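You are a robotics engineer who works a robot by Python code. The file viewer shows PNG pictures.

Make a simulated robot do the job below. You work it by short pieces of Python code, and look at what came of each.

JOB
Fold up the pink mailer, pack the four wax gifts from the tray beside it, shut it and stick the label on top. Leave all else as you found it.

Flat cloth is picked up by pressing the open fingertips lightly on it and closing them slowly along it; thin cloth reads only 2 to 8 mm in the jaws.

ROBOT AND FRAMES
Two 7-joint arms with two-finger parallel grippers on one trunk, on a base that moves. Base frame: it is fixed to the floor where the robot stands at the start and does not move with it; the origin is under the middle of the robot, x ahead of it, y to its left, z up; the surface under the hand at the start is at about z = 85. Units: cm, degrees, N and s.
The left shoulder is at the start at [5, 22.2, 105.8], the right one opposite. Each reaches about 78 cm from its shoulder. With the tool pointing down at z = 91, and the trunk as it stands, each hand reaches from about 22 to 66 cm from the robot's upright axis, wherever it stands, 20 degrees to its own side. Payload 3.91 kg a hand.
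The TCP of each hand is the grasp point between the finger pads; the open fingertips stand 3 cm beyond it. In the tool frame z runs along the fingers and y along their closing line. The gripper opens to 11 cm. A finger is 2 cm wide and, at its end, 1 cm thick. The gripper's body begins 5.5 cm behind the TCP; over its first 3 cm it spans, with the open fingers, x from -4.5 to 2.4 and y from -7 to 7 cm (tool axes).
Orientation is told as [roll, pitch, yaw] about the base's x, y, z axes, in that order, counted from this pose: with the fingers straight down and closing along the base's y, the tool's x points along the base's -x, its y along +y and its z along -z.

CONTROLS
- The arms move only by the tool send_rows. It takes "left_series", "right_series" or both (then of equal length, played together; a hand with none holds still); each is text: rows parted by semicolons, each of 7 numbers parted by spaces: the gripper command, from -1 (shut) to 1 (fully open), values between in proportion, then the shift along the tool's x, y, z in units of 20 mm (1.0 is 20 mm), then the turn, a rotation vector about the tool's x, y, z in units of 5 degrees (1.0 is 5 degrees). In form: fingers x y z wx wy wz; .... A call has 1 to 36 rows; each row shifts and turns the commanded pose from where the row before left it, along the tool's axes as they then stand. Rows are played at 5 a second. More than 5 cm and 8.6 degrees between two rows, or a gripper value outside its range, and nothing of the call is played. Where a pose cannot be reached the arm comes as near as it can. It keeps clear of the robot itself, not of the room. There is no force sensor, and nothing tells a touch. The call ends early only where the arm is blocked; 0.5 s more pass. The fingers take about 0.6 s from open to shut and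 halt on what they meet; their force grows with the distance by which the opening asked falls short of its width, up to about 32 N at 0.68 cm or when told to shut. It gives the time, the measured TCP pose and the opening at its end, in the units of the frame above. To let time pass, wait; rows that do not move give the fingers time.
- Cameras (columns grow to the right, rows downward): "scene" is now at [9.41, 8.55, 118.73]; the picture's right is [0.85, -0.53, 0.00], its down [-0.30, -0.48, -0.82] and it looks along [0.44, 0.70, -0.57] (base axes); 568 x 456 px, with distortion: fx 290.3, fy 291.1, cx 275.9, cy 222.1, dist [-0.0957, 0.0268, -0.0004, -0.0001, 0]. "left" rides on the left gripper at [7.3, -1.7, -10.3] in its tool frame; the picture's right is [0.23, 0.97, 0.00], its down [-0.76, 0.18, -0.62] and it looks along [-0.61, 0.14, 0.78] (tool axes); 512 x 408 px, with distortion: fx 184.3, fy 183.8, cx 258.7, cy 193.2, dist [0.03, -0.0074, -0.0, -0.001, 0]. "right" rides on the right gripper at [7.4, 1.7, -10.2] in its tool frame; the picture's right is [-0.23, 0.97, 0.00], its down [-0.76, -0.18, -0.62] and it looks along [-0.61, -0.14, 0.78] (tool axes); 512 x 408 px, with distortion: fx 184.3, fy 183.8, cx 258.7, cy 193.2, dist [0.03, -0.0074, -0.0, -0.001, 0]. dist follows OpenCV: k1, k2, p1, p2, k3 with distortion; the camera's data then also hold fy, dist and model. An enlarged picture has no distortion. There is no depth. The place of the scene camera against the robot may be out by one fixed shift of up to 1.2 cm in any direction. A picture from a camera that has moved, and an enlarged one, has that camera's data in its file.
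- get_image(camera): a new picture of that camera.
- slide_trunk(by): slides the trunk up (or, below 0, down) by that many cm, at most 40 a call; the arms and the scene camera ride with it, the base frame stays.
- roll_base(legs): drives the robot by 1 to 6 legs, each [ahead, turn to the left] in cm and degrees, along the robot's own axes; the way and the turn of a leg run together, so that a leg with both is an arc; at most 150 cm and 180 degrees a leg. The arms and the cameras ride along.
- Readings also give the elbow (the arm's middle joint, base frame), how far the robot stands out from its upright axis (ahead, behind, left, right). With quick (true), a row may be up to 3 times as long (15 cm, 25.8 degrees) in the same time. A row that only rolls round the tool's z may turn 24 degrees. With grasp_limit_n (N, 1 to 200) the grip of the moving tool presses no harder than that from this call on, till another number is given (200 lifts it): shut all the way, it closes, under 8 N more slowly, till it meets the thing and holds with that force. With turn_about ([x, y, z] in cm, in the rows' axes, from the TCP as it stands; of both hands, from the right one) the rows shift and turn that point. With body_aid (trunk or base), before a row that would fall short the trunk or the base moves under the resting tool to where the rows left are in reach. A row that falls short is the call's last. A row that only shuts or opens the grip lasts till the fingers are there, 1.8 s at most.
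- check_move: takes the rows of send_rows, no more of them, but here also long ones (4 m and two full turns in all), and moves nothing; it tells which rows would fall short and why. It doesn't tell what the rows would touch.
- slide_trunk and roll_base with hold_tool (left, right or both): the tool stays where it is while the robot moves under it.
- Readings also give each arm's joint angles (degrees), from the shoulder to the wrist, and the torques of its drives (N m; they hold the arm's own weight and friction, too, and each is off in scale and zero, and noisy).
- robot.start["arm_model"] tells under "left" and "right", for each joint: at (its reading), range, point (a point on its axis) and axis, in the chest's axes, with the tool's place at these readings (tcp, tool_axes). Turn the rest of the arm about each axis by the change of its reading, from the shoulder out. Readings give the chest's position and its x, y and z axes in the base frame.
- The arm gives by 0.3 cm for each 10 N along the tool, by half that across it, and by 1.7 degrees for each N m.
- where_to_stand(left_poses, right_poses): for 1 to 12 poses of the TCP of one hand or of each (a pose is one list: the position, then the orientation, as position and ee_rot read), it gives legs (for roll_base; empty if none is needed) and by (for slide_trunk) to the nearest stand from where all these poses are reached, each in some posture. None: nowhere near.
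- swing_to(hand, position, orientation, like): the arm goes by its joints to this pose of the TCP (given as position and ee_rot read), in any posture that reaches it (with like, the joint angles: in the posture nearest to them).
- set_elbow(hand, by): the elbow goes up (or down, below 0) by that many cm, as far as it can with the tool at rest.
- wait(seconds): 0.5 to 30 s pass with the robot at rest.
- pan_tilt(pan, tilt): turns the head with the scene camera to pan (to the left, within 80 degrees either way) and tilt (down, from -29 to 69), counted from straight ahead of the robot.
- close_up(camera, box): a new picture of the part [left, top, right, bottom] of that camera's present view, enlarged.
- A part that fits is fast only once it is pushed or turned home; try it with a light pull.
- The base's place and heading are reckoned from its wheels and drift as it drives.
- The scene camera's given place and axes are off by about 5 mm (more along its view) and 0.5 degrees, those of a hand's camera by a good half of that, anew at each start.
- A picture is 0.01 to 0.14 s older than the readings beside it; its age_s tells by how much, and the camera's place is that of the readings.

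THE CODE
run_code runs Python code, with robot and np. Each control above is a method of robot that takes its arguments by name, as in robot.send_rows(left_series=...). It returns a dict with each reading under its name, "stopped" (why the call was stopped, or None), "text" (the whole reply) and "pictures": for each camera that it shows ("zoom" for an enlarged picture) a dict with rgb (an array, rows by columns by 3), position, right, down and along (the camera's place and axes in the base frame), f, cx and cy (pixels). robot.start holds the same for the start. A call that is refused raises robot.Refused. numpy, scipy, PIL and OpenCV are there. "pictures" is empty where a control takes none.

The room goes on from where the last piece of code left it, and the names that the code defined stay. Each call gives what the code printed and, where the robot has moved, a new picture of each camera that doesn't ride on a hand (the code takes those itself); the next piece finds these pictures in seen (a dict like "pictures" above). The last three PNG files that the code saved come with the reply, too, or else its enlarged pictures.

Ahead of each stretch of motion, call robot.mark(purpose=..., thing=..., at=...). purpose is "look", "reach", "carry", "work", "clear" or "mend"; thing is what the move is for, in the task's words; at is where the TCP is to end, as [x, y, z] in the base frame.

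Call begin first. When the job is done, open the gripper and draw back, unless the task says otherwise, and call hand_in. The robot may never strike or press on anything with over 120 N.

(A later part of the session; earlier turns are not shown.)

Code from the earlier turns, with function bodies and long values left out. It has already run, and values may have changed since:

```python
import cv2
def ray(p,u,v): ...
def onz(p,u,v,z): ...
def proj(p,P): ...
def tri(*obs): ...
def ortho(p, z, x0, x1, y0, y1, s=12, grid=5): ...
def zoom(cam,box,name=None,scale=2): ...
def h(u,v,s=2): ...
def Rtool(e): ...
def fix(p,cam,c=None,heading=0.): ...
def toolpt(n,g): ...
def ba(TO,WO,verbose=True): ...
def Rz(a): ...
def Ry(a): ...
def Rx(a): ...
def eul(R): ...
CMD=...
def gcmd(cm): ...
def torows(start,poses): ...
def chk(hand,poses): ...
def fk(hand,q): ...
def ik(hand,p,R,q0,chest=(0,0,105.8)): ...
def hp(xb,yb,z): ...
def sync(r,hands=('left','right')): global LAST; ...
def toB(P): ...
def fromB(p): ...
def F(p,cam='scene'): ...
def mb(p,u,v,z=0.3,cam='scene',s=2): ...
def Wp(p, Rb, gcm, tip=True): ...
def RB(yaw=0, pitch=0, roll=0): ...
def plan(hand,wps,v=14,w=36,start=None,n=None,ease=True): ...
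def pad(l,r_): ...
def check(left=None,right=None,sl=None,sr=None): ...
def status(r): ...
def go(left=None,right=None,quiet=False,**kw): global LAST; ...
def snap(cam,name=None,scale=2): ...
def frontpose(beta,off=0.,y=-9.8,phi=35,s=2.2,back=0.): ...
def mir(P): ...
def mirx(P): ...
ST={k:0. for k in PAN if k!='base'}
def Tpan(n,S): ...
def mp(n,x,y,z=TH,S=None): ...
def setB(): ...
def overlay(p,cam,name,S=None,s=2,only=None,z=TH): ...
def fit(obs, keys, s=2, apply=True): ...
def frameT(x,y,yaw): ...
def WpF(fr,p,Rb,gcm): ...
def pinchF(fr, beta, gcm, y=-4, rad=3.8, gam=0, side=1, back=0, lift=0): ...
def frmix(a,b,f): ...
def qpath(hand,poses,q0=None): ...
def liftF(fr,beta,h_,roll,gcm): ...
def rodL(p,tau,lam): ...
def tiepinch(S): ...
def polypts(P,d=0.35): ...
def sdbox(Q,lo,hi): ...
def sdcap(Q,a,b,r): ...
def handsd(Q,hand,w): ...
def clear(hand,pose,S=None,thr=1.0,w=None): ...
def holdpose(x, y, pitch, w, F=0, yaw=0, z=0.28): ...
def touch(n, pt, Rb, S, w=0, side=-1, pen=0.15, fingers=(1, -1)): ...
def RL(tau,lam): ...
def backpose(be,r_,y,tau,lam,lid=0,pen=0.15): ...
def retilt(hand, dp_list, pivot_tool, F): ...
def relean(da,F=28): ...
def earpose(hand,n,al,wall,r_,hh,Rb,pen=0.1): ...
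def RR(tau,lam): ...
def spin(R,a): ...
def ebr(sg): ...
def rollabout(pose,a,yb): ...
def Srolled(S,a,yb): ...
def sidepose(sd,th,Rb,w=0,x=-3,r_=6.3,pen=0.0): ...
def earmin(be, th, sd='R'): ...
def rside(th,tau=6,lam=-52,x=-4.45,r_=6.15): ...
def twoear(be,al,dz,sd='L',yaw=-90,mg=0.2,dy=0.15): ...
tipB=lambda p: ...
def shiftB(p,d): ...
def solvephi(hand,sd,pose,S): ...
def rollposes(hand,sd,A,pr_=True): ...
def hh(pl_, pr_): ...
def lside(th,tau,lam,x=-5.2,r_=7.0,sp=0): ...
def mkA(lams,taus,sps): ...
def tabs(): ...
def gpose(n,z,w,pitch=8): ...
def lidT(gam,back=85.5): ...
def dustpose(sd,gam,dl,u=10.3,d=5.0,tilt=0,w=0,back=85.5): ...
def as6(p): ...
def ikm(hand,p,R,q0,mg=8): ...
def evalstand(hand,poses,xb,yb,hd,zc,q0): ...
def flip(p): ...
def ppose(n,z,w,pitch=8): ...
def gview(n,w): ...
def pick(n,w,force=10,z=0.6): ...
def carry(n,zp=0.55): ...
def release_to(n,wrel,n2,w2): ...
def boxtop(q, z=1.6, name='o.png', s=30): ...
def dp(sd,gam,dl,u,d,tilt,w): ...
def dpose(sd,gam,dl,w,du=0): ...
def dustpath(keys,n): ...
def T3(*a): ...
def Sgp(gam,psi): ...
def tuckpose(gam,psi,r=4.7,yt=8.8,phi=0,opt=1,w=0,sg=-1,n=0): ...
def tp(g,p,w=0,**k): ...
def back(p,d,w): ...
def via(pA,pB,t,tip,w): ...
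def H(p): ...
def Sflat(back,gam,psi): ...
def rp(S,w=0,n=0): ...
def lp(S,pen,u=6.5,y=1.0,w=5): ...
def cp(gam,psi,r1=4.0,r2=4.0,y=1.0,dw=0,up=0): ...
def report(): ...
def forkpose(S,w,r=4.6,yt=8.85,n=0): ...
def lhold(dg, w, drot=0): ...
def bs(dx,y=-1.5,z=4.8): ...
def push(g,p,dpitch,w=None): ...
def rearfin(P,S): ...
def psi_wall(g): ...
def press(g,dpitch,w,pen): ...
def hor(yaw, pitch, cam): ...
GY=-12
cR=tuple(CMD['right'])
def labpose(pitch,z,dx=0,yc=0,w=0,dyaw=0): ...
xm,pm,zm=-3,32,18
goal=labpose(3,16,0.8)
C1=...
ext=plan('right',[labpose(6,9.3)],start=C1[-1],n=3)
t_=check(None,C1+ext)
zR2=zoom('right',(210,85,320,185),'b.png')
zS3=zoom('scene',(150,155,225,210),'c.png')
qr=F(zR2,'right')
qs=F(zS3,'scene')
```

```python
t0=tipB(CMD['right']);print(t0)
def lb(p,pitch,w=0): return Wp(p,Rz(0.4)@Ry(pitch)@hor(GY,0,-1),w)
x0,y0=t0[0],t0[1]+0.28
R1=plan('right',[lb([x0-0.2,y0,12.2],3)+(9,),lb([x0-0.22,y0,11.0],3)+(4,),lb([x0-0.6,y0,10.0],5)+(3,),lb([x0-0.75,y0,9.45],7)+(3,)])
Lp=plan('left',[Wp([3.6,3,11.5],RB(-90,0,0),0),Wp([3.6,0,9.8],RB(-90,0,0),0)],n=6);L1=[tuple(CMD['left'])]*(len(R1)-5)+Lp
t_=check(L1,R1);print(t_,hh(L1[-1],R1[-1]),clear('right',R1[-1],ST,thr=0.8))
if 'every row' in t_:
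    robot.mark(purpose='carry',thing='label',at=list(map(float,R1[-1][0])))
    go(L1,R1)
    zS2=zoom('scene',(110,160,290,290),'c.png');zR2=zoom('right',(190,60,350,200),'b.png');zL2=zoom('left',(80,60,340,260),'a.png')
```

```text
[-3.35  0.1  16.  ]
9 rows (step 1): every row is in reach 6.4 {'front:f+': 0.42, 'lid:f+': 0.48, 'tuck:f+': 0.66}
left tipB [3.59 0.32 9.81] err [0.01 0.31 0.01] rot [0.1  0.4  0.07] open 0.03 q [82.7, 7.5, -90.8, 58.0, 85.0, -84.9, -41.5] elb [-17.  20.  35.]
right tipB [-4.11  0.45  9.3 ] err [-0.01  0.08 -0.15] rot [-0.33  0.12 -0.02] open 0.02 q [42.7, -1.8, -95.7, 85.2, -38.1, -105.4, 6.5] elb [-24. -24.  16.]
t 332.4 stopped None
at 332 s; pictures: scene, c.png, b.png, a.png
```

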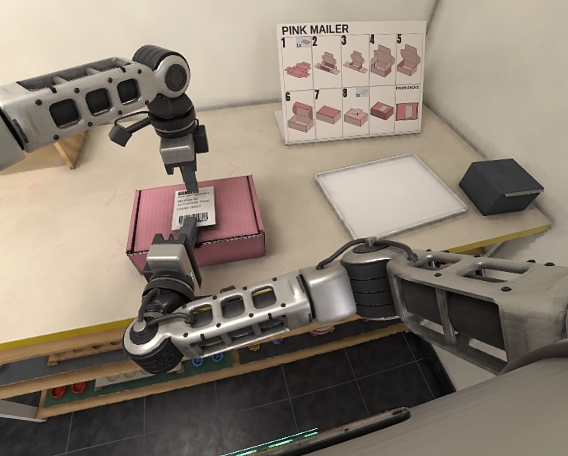

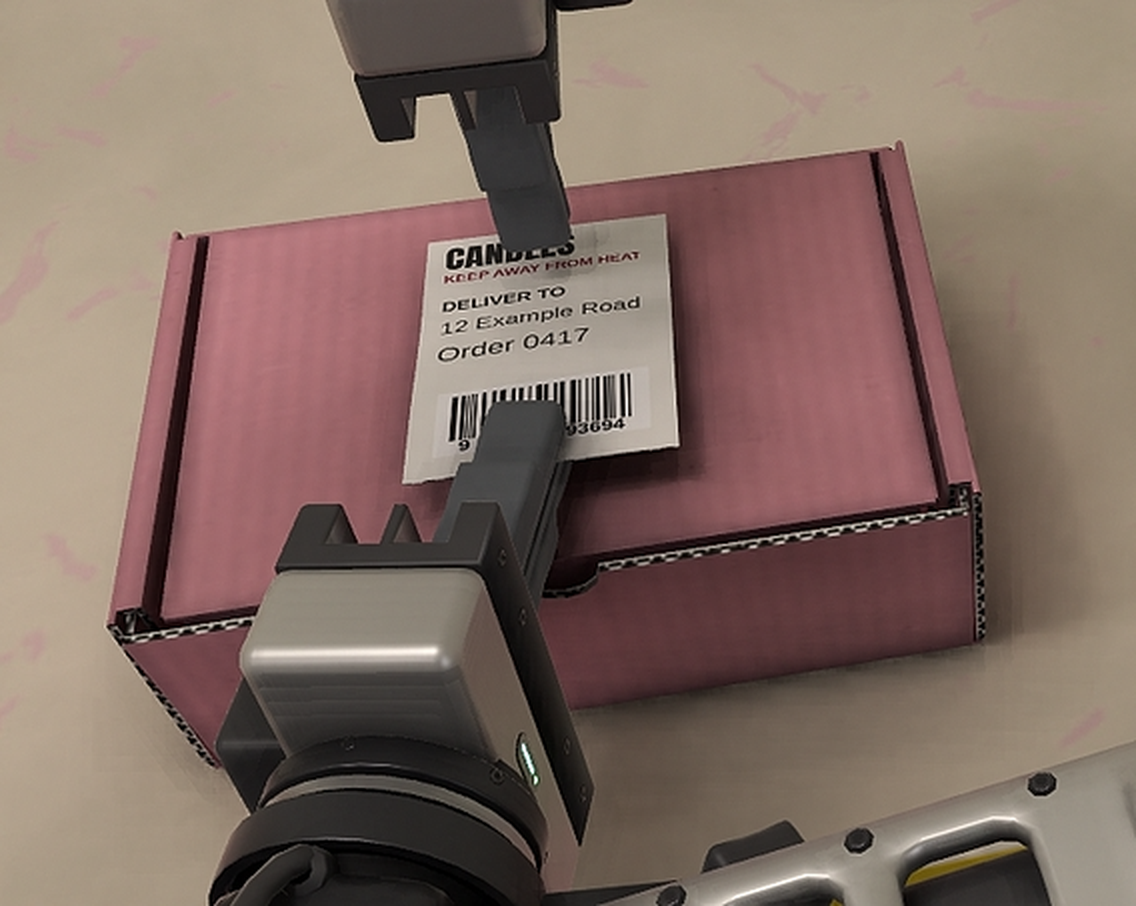

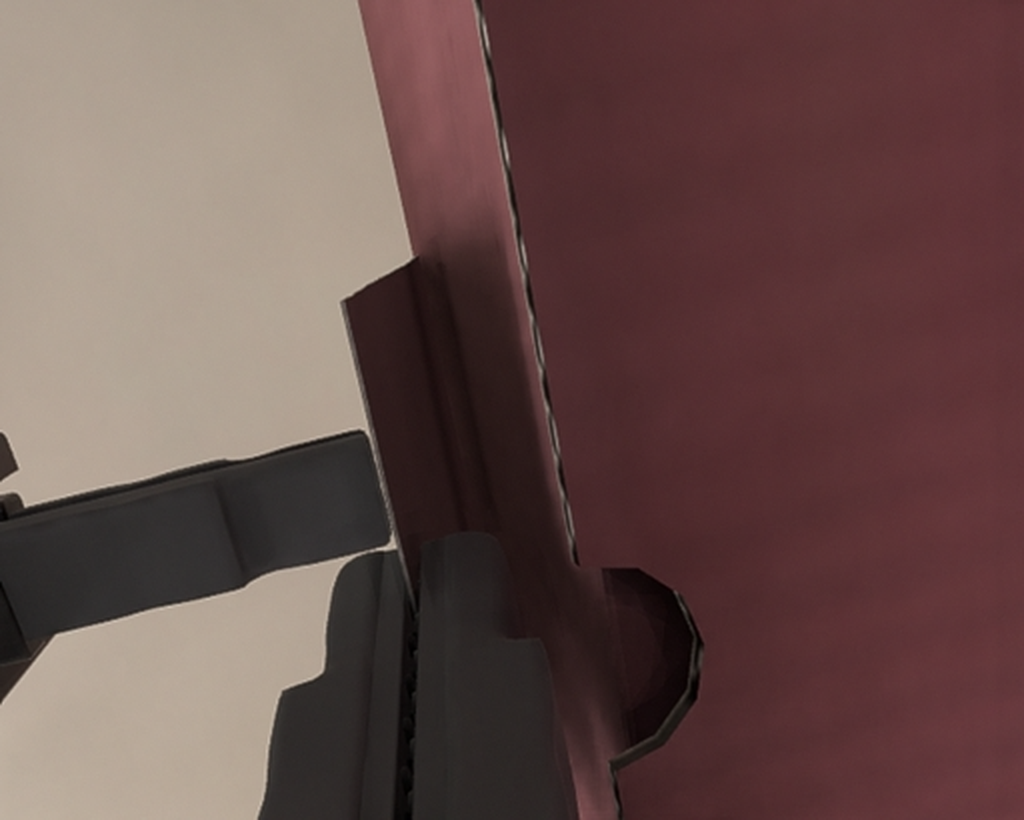

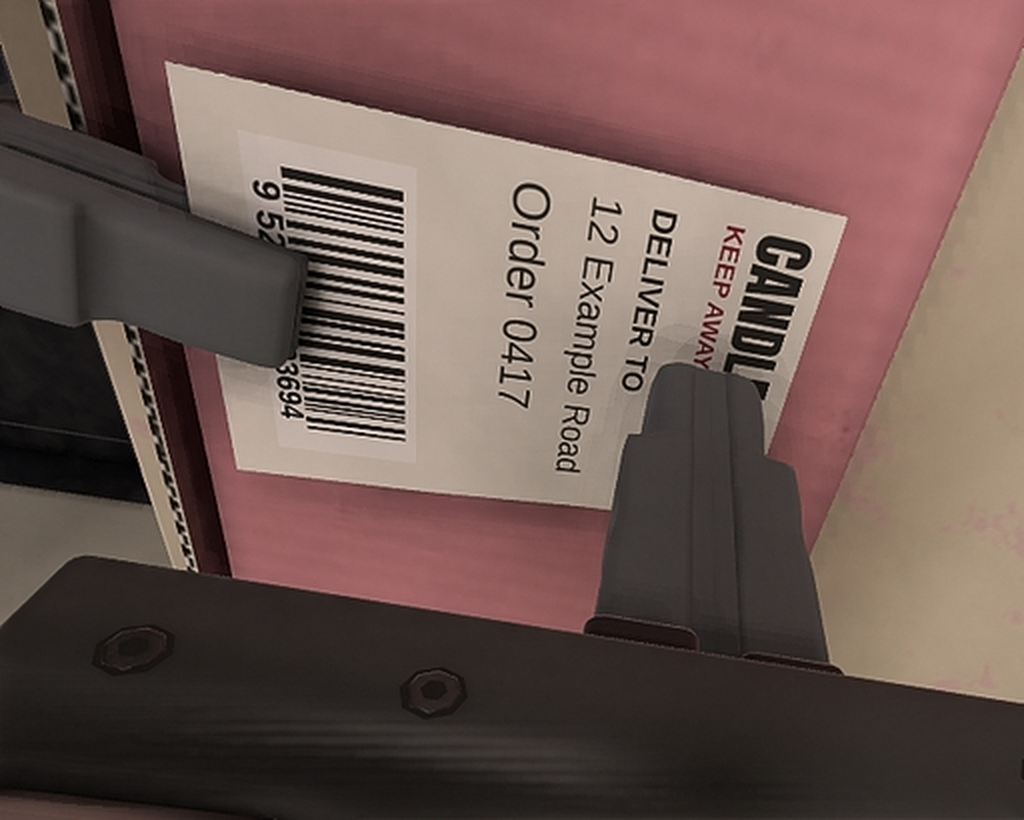

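```python
PD=Wp([3.7,-0.15,7.55],RB(-90,0,0),0)
robot.mark(purpose='work',thing='label',at=list(map(float,PD[0])))
go(plan('left',[Wp([3.7,-0.15,8.3],RB(-90,0,0),0)+(6,),PD+(2.5,)],n=4),None)
cR=tuple(CMD['right']);o1=shiftB((cR[0],cR[1],gcmd(0.9)),[0,0,0.35]);o2=(o1[0]-4.5*o1[1][:,2],o1[1],o1[2])
R1=[shiftB(cR,[0,0,0.2]),o1]+plan('right',[o2],start=o1,n=4)
t_=check(None,R1);print(t_)
if 'every row' in t_:
    robot.mark(purpose='clear',thing='label',at=list(map(float,o2[0])))
    go(None,R1)
zS2=zoom('scene',(110,160,290,290),'c.png');zR2=zoom('right',(190,60,350,200),'b.png');zL2=zoom('left',(80,60,340,260),'a.png')
```

```text
left tipB [ 3.6  -0.12  8.  ] err [-0.1   0.03  0.45] rot [-0.1   0.1   0.07] open 0.03 q [80.8, 6.6, -91.2, 56.2, 83.8, -83.2, -42.3] elb [-17.  20.  34.]
right tipB [-4.06  0.44  9.34] err [ 0.04  0.06 -0.11] rot [-0.04  0.06  0.08] open 0.02 q [42.8, -1.7, -95.7, 85.1, -38.1, -105.2, 6.7] elb [-24. -24.  17.]
t 333.4 stopped None
6 rows (step 1): every row is in reach
left tipB [ 3.61 -0.12  7.99] err [-0.09  0.04  0.44] rot [-0.1  -0.    0.07] open 0.03 q [80.8, 6.6, -91.2, 56.2, 83.7, -83.1, -42.3] elb [-17.  20.  34.]
right tipB [-8.5   1.45 10.28] err [-0.02  0.16 -0.05] rot [-0.04  0.06  0.08] open 0.84 q [31.4, -3.1, -89.5, 89.7, -52.2, -105.3, -2.5] elb [-29. -23.  13.]
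t 335.6 stopped None
at 336 s; pictures: scene, c.png, b.png, a.png
```

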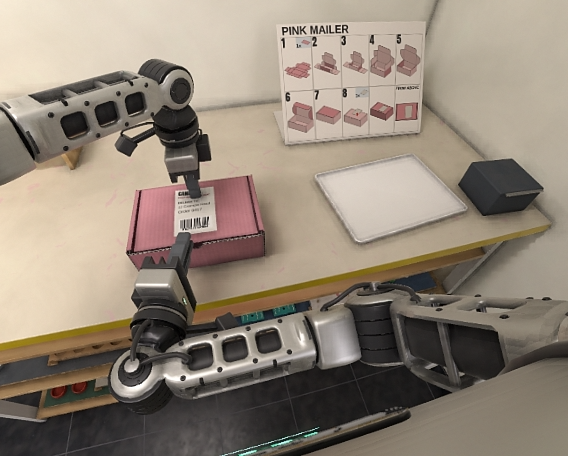

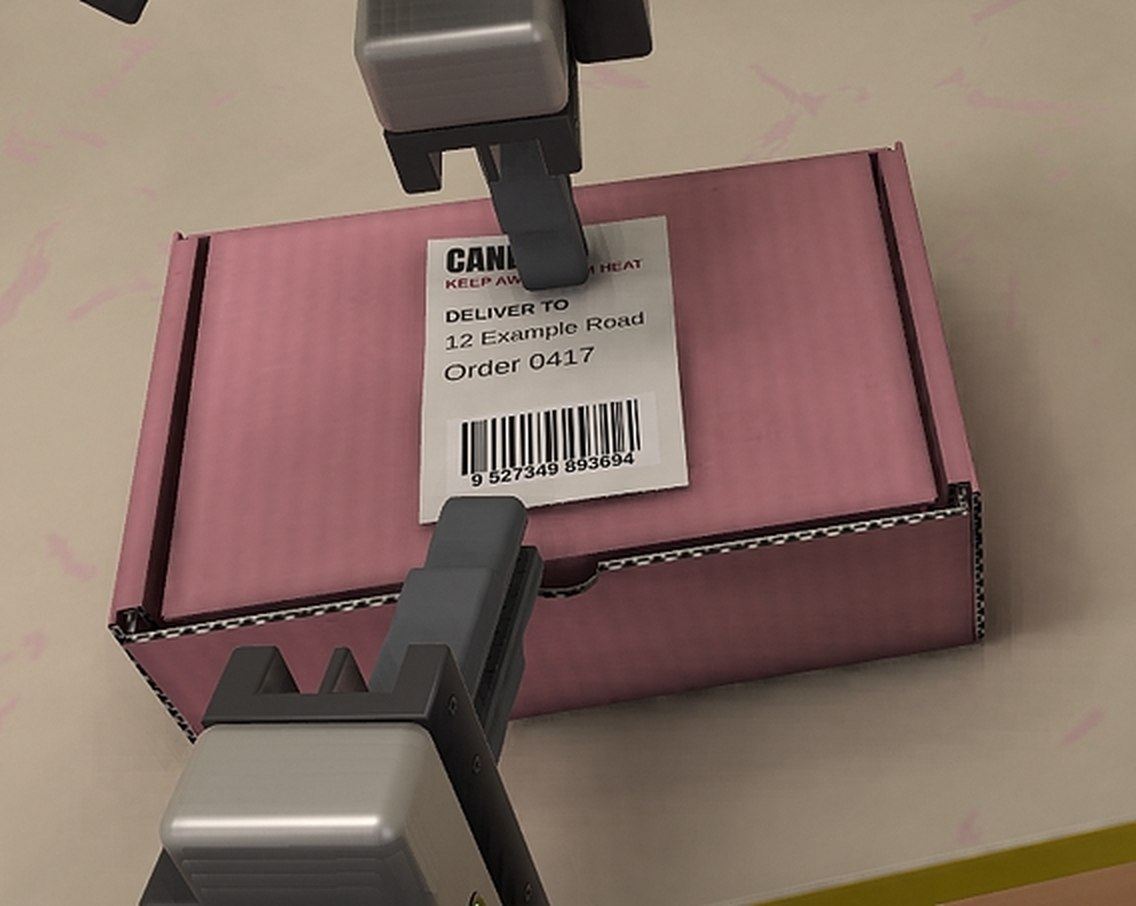

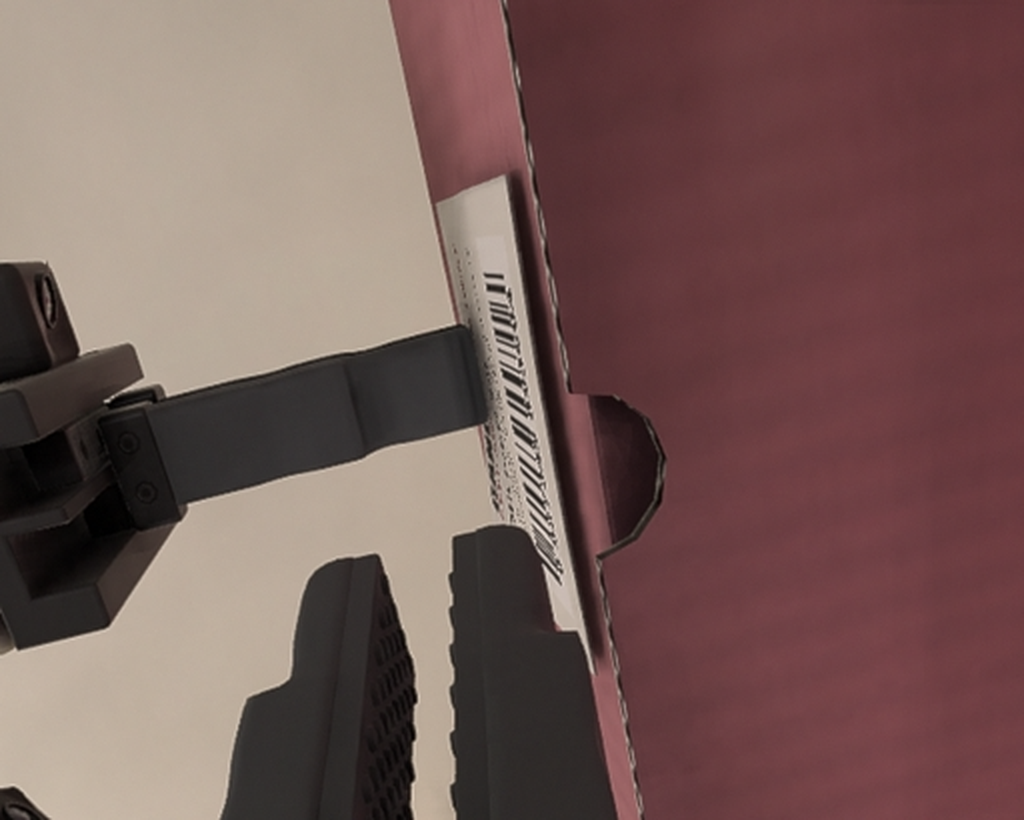

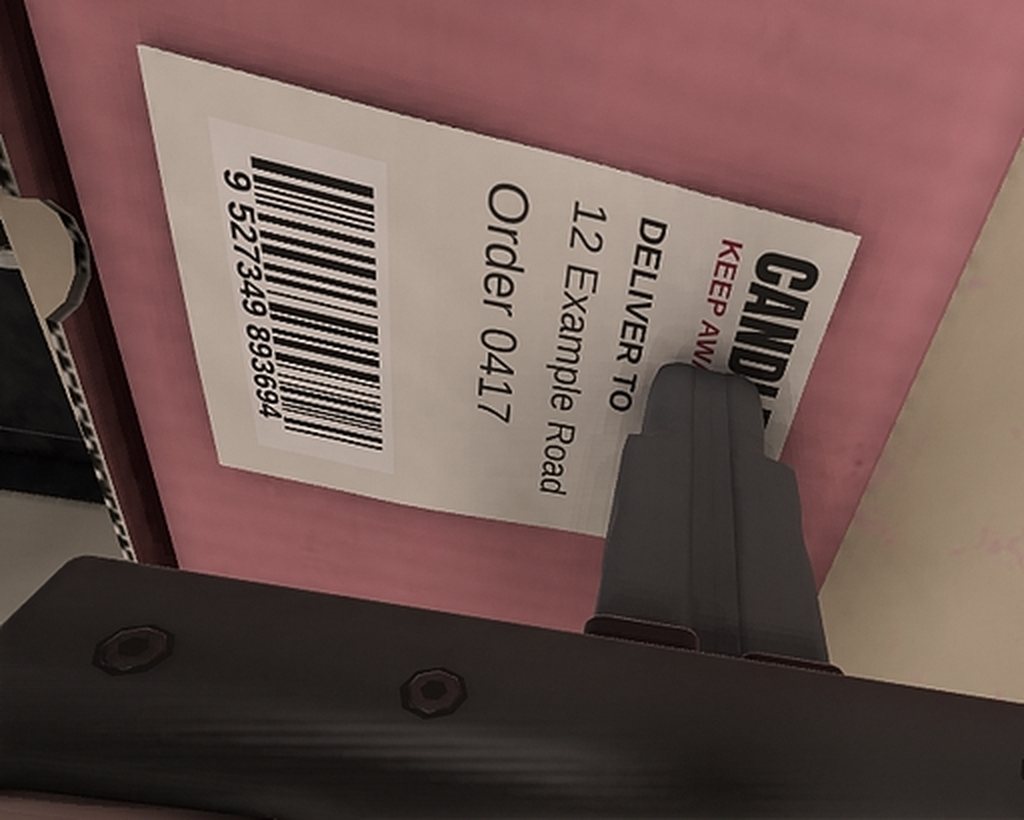

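```python
def LP(x,z,w=0): return Wp([x,-0.15,z],RB(-90,0,0),w)
def dab(x0,x1,z):
    return [LP(x0-0.3,8.5),LP((x0+x1)/2,9.0),LP(x1+0.1,8.6),LP(x1,7.95),LP(x1,z),LP(x1,z)]
L1=dab(3.7,-0.1,7.5)
cR=tuple(CMD['right']);rest=Wp([-9,-25,21],hor(0,35,-1),5)
R1=plan('right',[via(cR,rest,0.15,[-10,-2,13],2),via(cR,rest,0.6,[-9.5,-14,18.5],4),rest],v=16)
L2=dab(-0.1,-3.9,7.4)
l_,r_,n_=pad(L1+L2,R1);t_=check(L1+L2,R1);print(t_,len(R1),[hh(l_[i],r_[i]) for i in range(0,n_,2)])
if 'every row' in t_:
    robot.mark(purpose='work',thing='label',at=list(map(float,L2[-1][0])))
    go(L1+L2,R1)
    zS2=zoom('scene',(110,160,290,290),'c.png');zL2=zoom('left',(180,70,440,270),'a.png')
```

```text
12 rows (step 1): right hand would fall short: row 8, 9, 10, 11 (row 8: joint 4 at its end (1 is at the shoulder); short by 1.4 cm and 1.0 degrees; the last pose is in reach with the trunk moved by -20.0 cm; with body_aid the robot looks for a place from which the rows are in reach) 11 [7.6, 4.1, 7.0, 11.5, 15.3, 19.2]
at 336 s; pictures: scene
```

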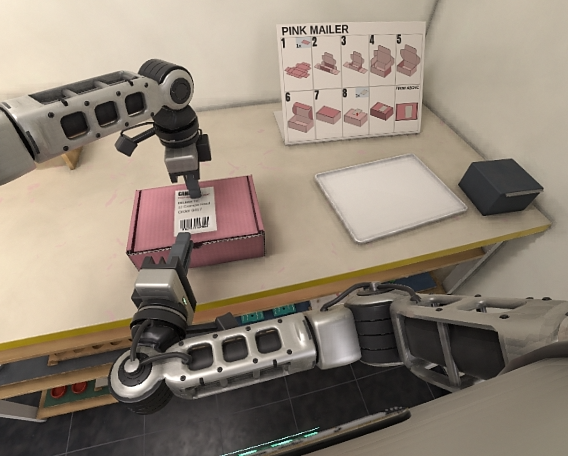

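```python
t_=check(L1+L2,None);d_=hh(L2[-1],CMD['right']);print(t_,d_)
if 'every row' in t_ and d_>1.5:
    robot.mark(purpose='work',thing='label',at=list(map(float,L2[-1][0])))
    go(L1,None);go(L2,None)
    zS2=zoom('scene',(110,160,290,290),'c.png');zL2=zoom('left',(180,70,440,270),'a.png');zR2=zoom('right',(210,80,320,185),'b.png')
```

```text
12 rows (step 1): every row is in reach 3.4
left tipB [-0.09 -0.02  7.94] err [0.01 0.14 0.44] rot [-0.1  -0.    0.07] open 0.03 q [81.2, 12.4, -93.0, 70.8, 83.5, -82.6, -33.3] elb [-17.  23.  34.]
right tipB [-8.48  1.44 10.28] err [-0.    0.15 -0.05] rot [-0.04  0.06  0.08] open 0.84 q [31.5, -3.0, -89.4, 89.9, -52.1, -105.4, -2.7] elb [-29. -23.  13.]
t 336.9 stopped None
left tipB [-3.95  0.01  7.71] err [-0.05  0.16  0.31] rot [-0.    0.1   0.07] open 0.03 q [80.5, 16.6, -93.0, 82.7, 81.8, -83.3, -25.5] elb [-18.  25.  33.]
right tipB [-8.49  1.46 10.28] err [-0.02  0.17 -0.05] rot [-0.04  0.06  0.08] open 0.84 q [31.5, -3.0, -89.4, 89.9, -52.1, -105.4, -2.7] elb [-29. -23.  13.]
t 338.2 stopped None
at 338 s; pictures: scene, c.png, a.png, b.png
```

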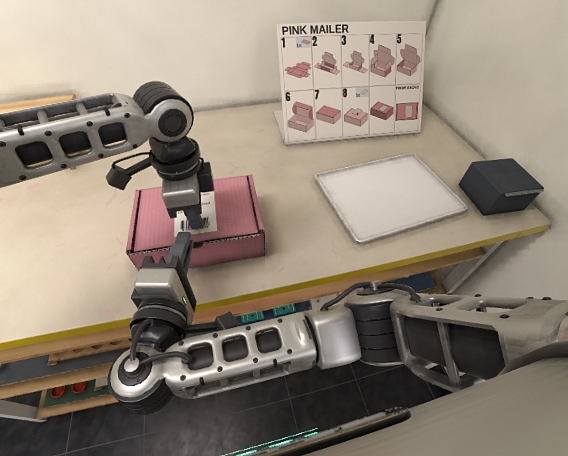

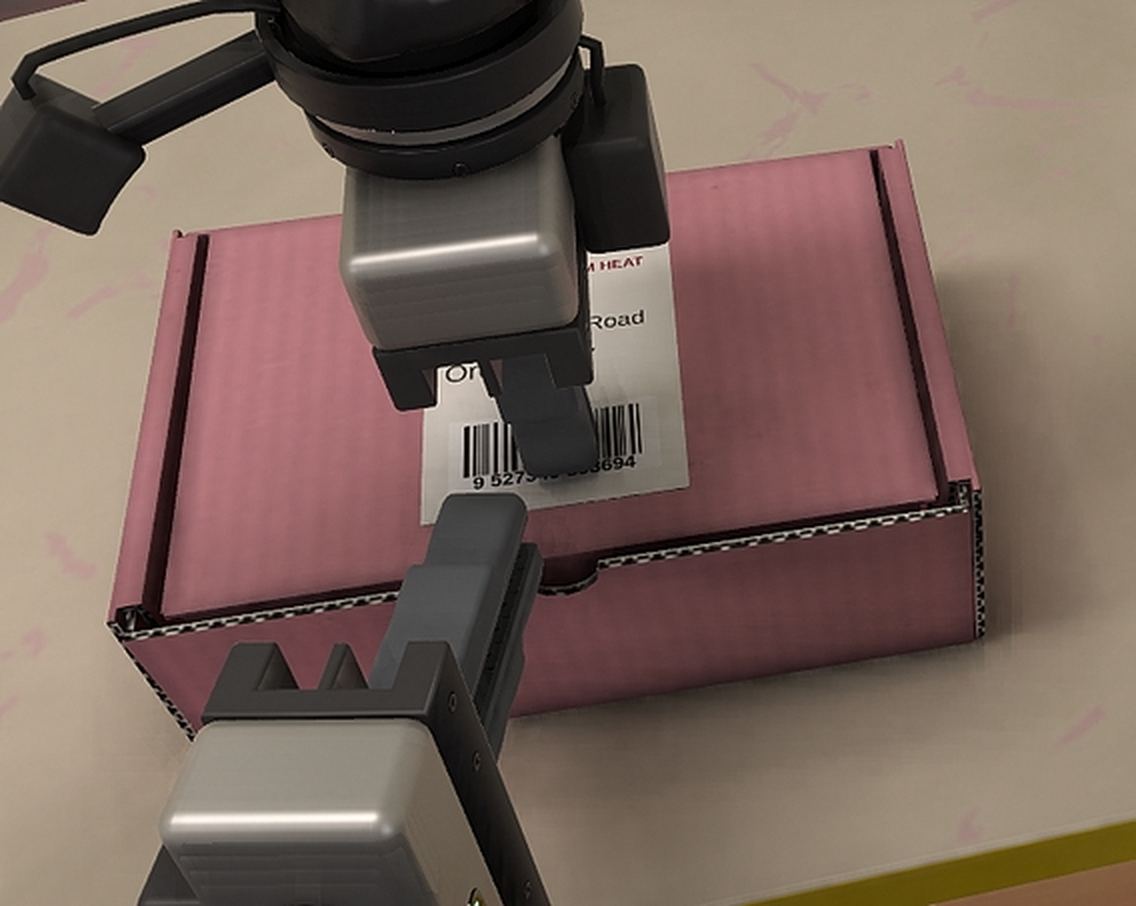

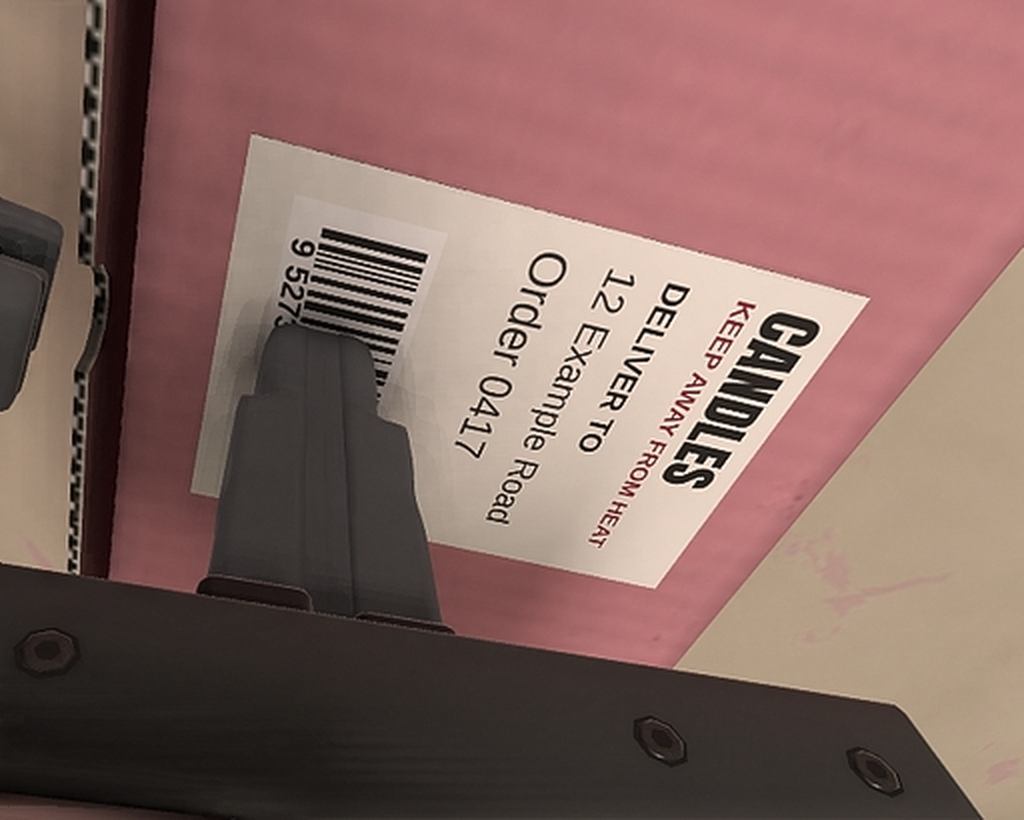

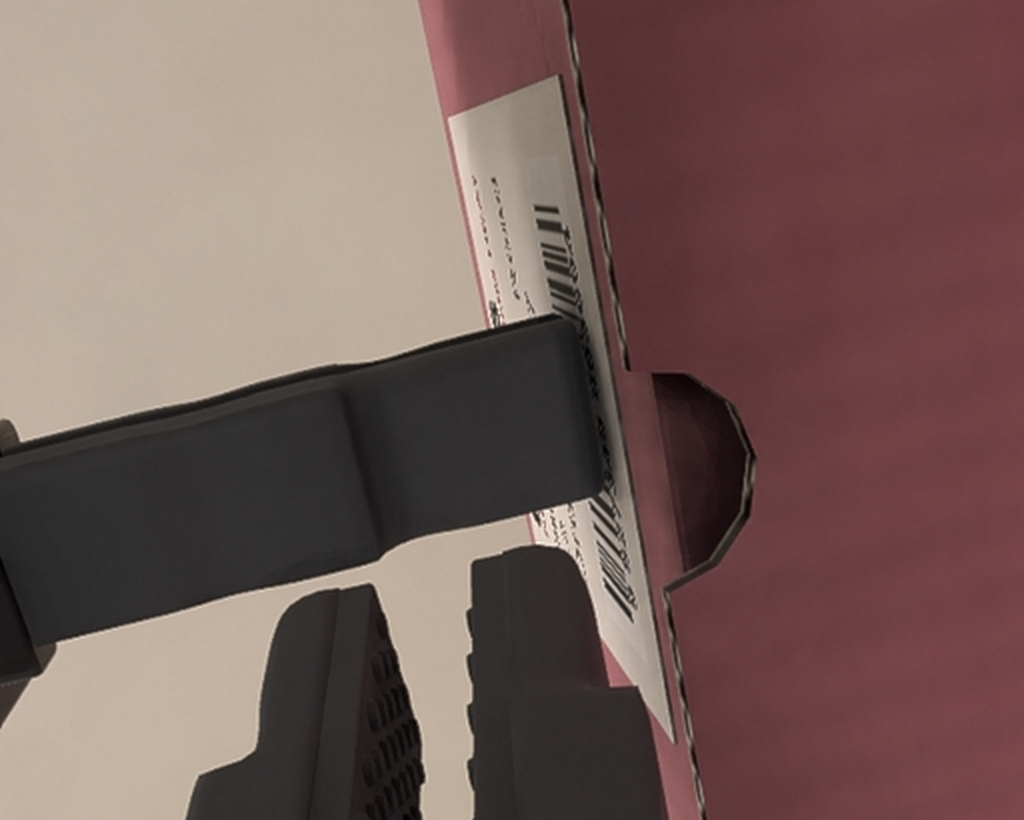

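```python
cL=tuple(CMD['left']);cR=tuple(CMD['right'])
L1=plan('left',[LP(-3.9,10.5)+(7,),Wp([-3,9,17],RB(-80,0,0),5)+(16,),Wp([-3,22,21],RB(-65,0,0),9)+(16,)])
ok=False
for tip,yw,pt in(([-2,-24,17],25,40),([-1,-24,16],35,35),([0,-22,17],40,30)):
    rest=Wp(tip,hor(yw,pt,-1),9)
    R1=[cR]*2+plan('right',[via(cR,rest,0.15,[-9.3,-2,13],2),via(cR,rest,0.6,[-7,-13,16.5],5),rest],v=16)
    t_=check(L1,R1);l_,r_,n_=pad(L1,R1)
    bad=[(i,c) for i,c in((i,clear('right',p,ST,thr=0.8)) for i,p in enumerate(R1)) if c];hm=min(hh(l_[i],r_[i]) for i in range(n_))
    print(t_[:120],bad,hm)
    if 'every row' in t_ and not bad and hm>2: ok=True;break
if ok:
    robot.mark(purpose='clear',thing='pink mailer',at=list(map(float,rest[0])))
    go(L1,R1)
    zS2=zoom('scene',(110,160,290,290),'c.png');pL=snap('left','a.png');pR=snap('right','b.png')
```

```text
13 rows (step 1): every row is in reach [] 2.7
left tipB [-2.93 22.09 21.02] err [0.08 0.09 0.02] rot [-0.04  0.09  0.17] open 9.03 q [92.6, 48.8, -85.1, 91.2, 91.9, -96.8, -24.8] elb [-26.  39.  39.]
right tipB [ -2.05 -23.89  16.94] err [-0.05  0.11 -0.06] rot [-0.13  0.05  0.17] open 9.03 q [38.1, 68.3, -48.7, 130.2, 41.3, -53.3, -49.2] elb [-35. -54.  29.]
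t 341.9 stopped None
at 342 s; pictures: scene, c.png, a.png, b.png
```

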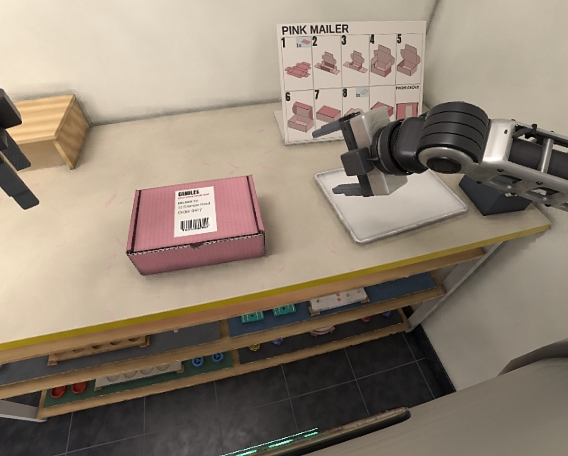

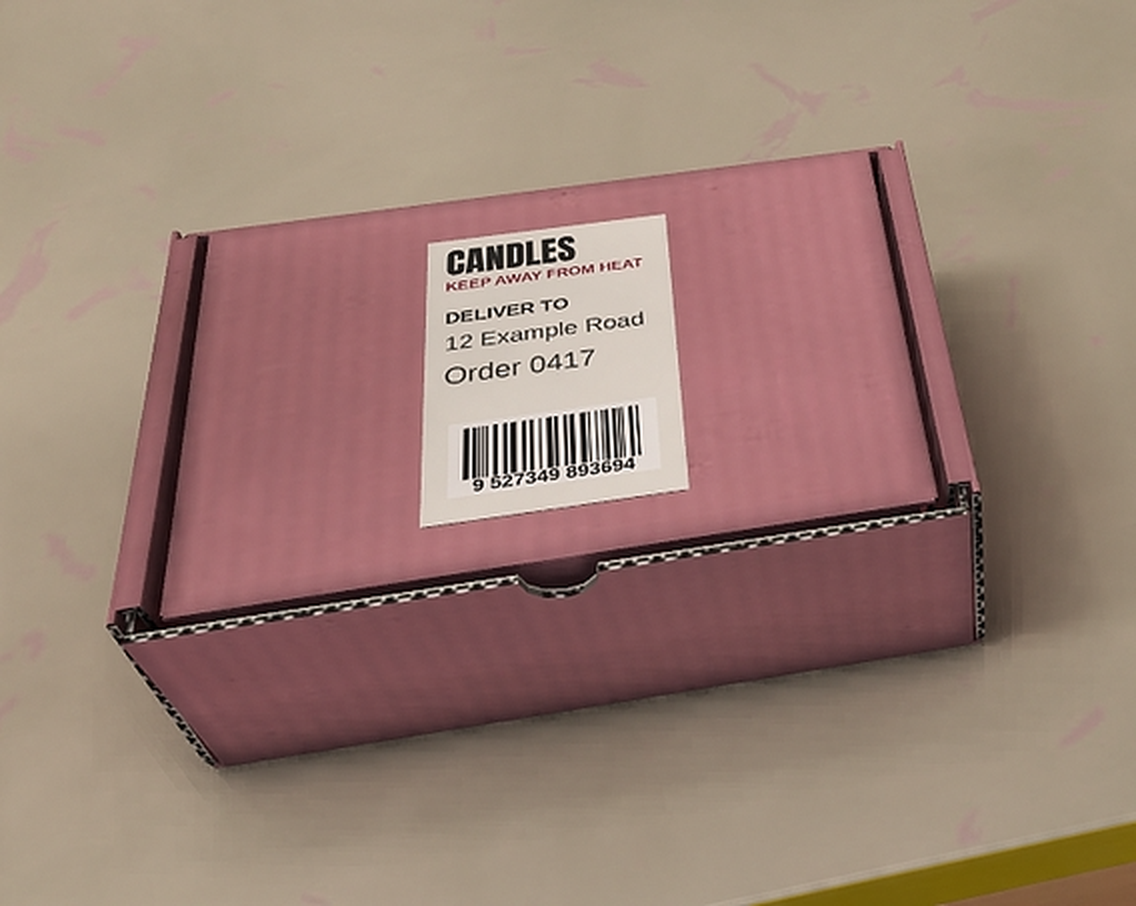

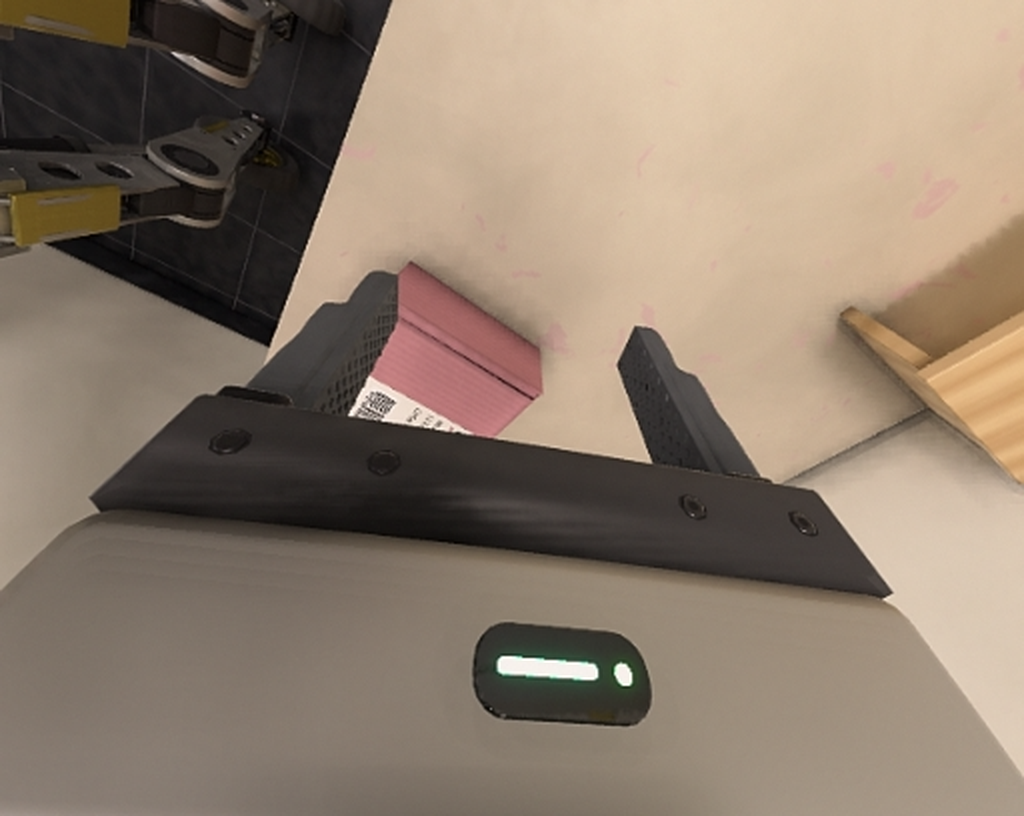

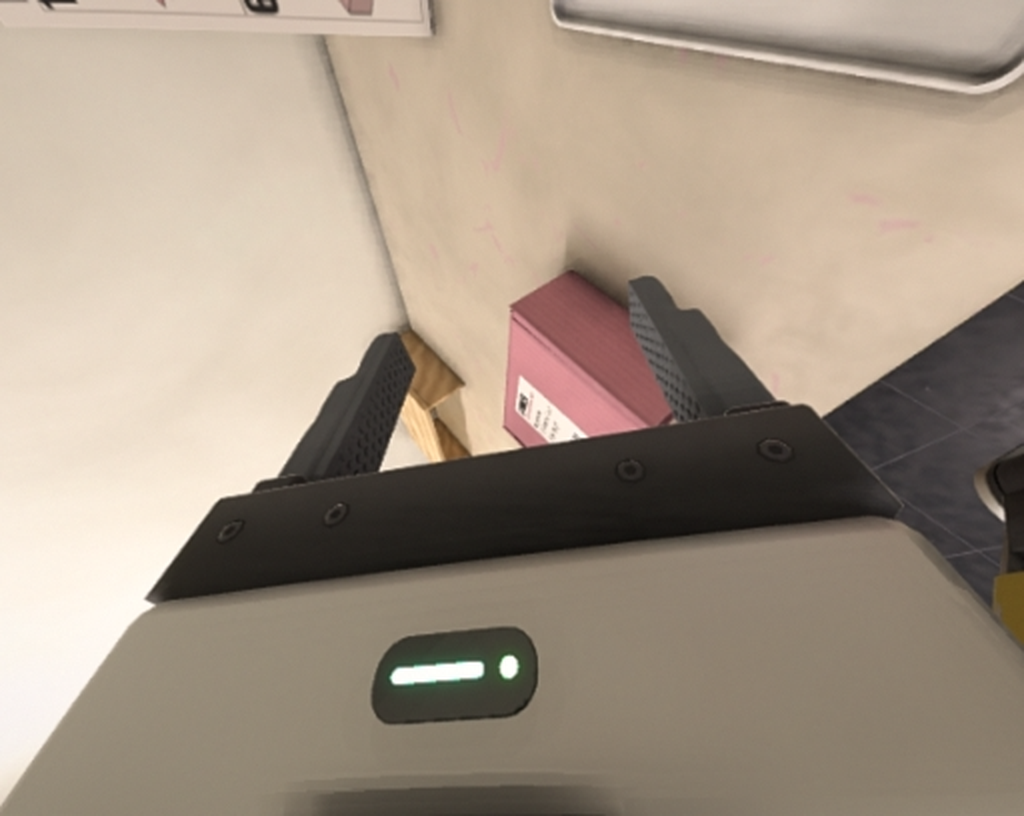

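```python
robot.wait(seconds=4)
z2=zoom('scene',(110,160,290,290),'c.png')
g=lambda z:cv2.GaussianBlur(cv2.cvtColor(z['rgb'],cv2.COLOR_RGB2GRAY),(0,0),1.2).astype(np.float32)
print('shift px',cv2.phaseCorrelate(g(zS2)[100:330,150:450],g(z2)[100:330,150:450])[0])
q=F(z2,'scene');C=np.array([toB(onz(q,*h(u,v),85.05+z)) for u,v,z in((428,243,7.9),(665,214,7.9),(690,489,7.75),(421,527,7.75))]);print(C,C.mean(0))
```

```text
shift px (-0.012309356072961464, 0.01911729033508891)
[[ 5.74  3.86  7.9 ]
 [ 5.67 -3.76  7.9 ]
 [-5.93 -3.75  7.75]
 [-5.85  3.83  7.75]] [-0.09  0.04  7.83]
at 346 s; pictures: scene, c.png
```

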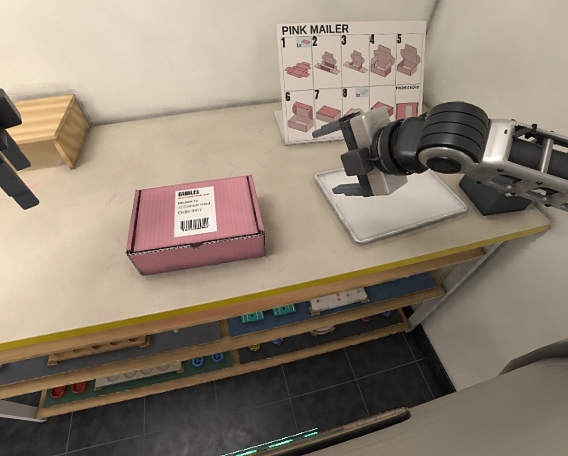

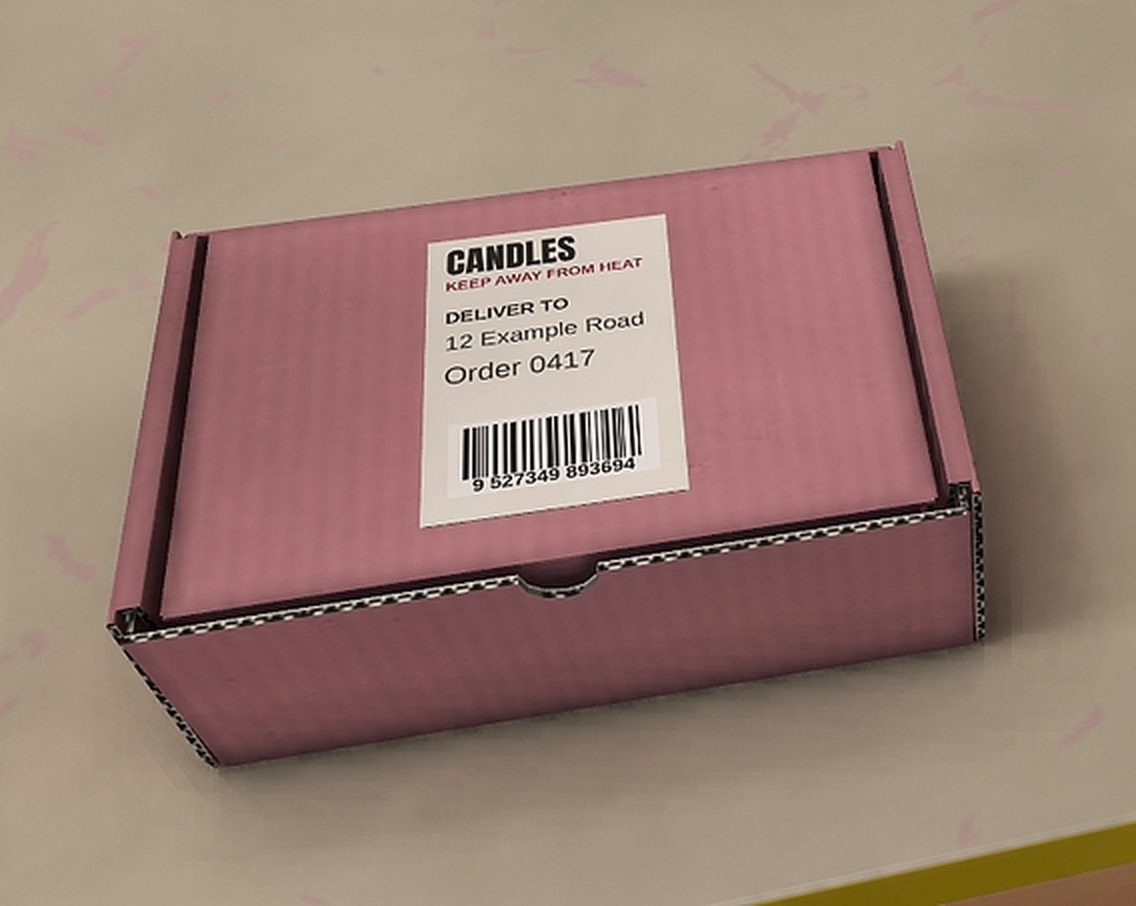

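Request:
hand_in()

```text
Handed in.
```

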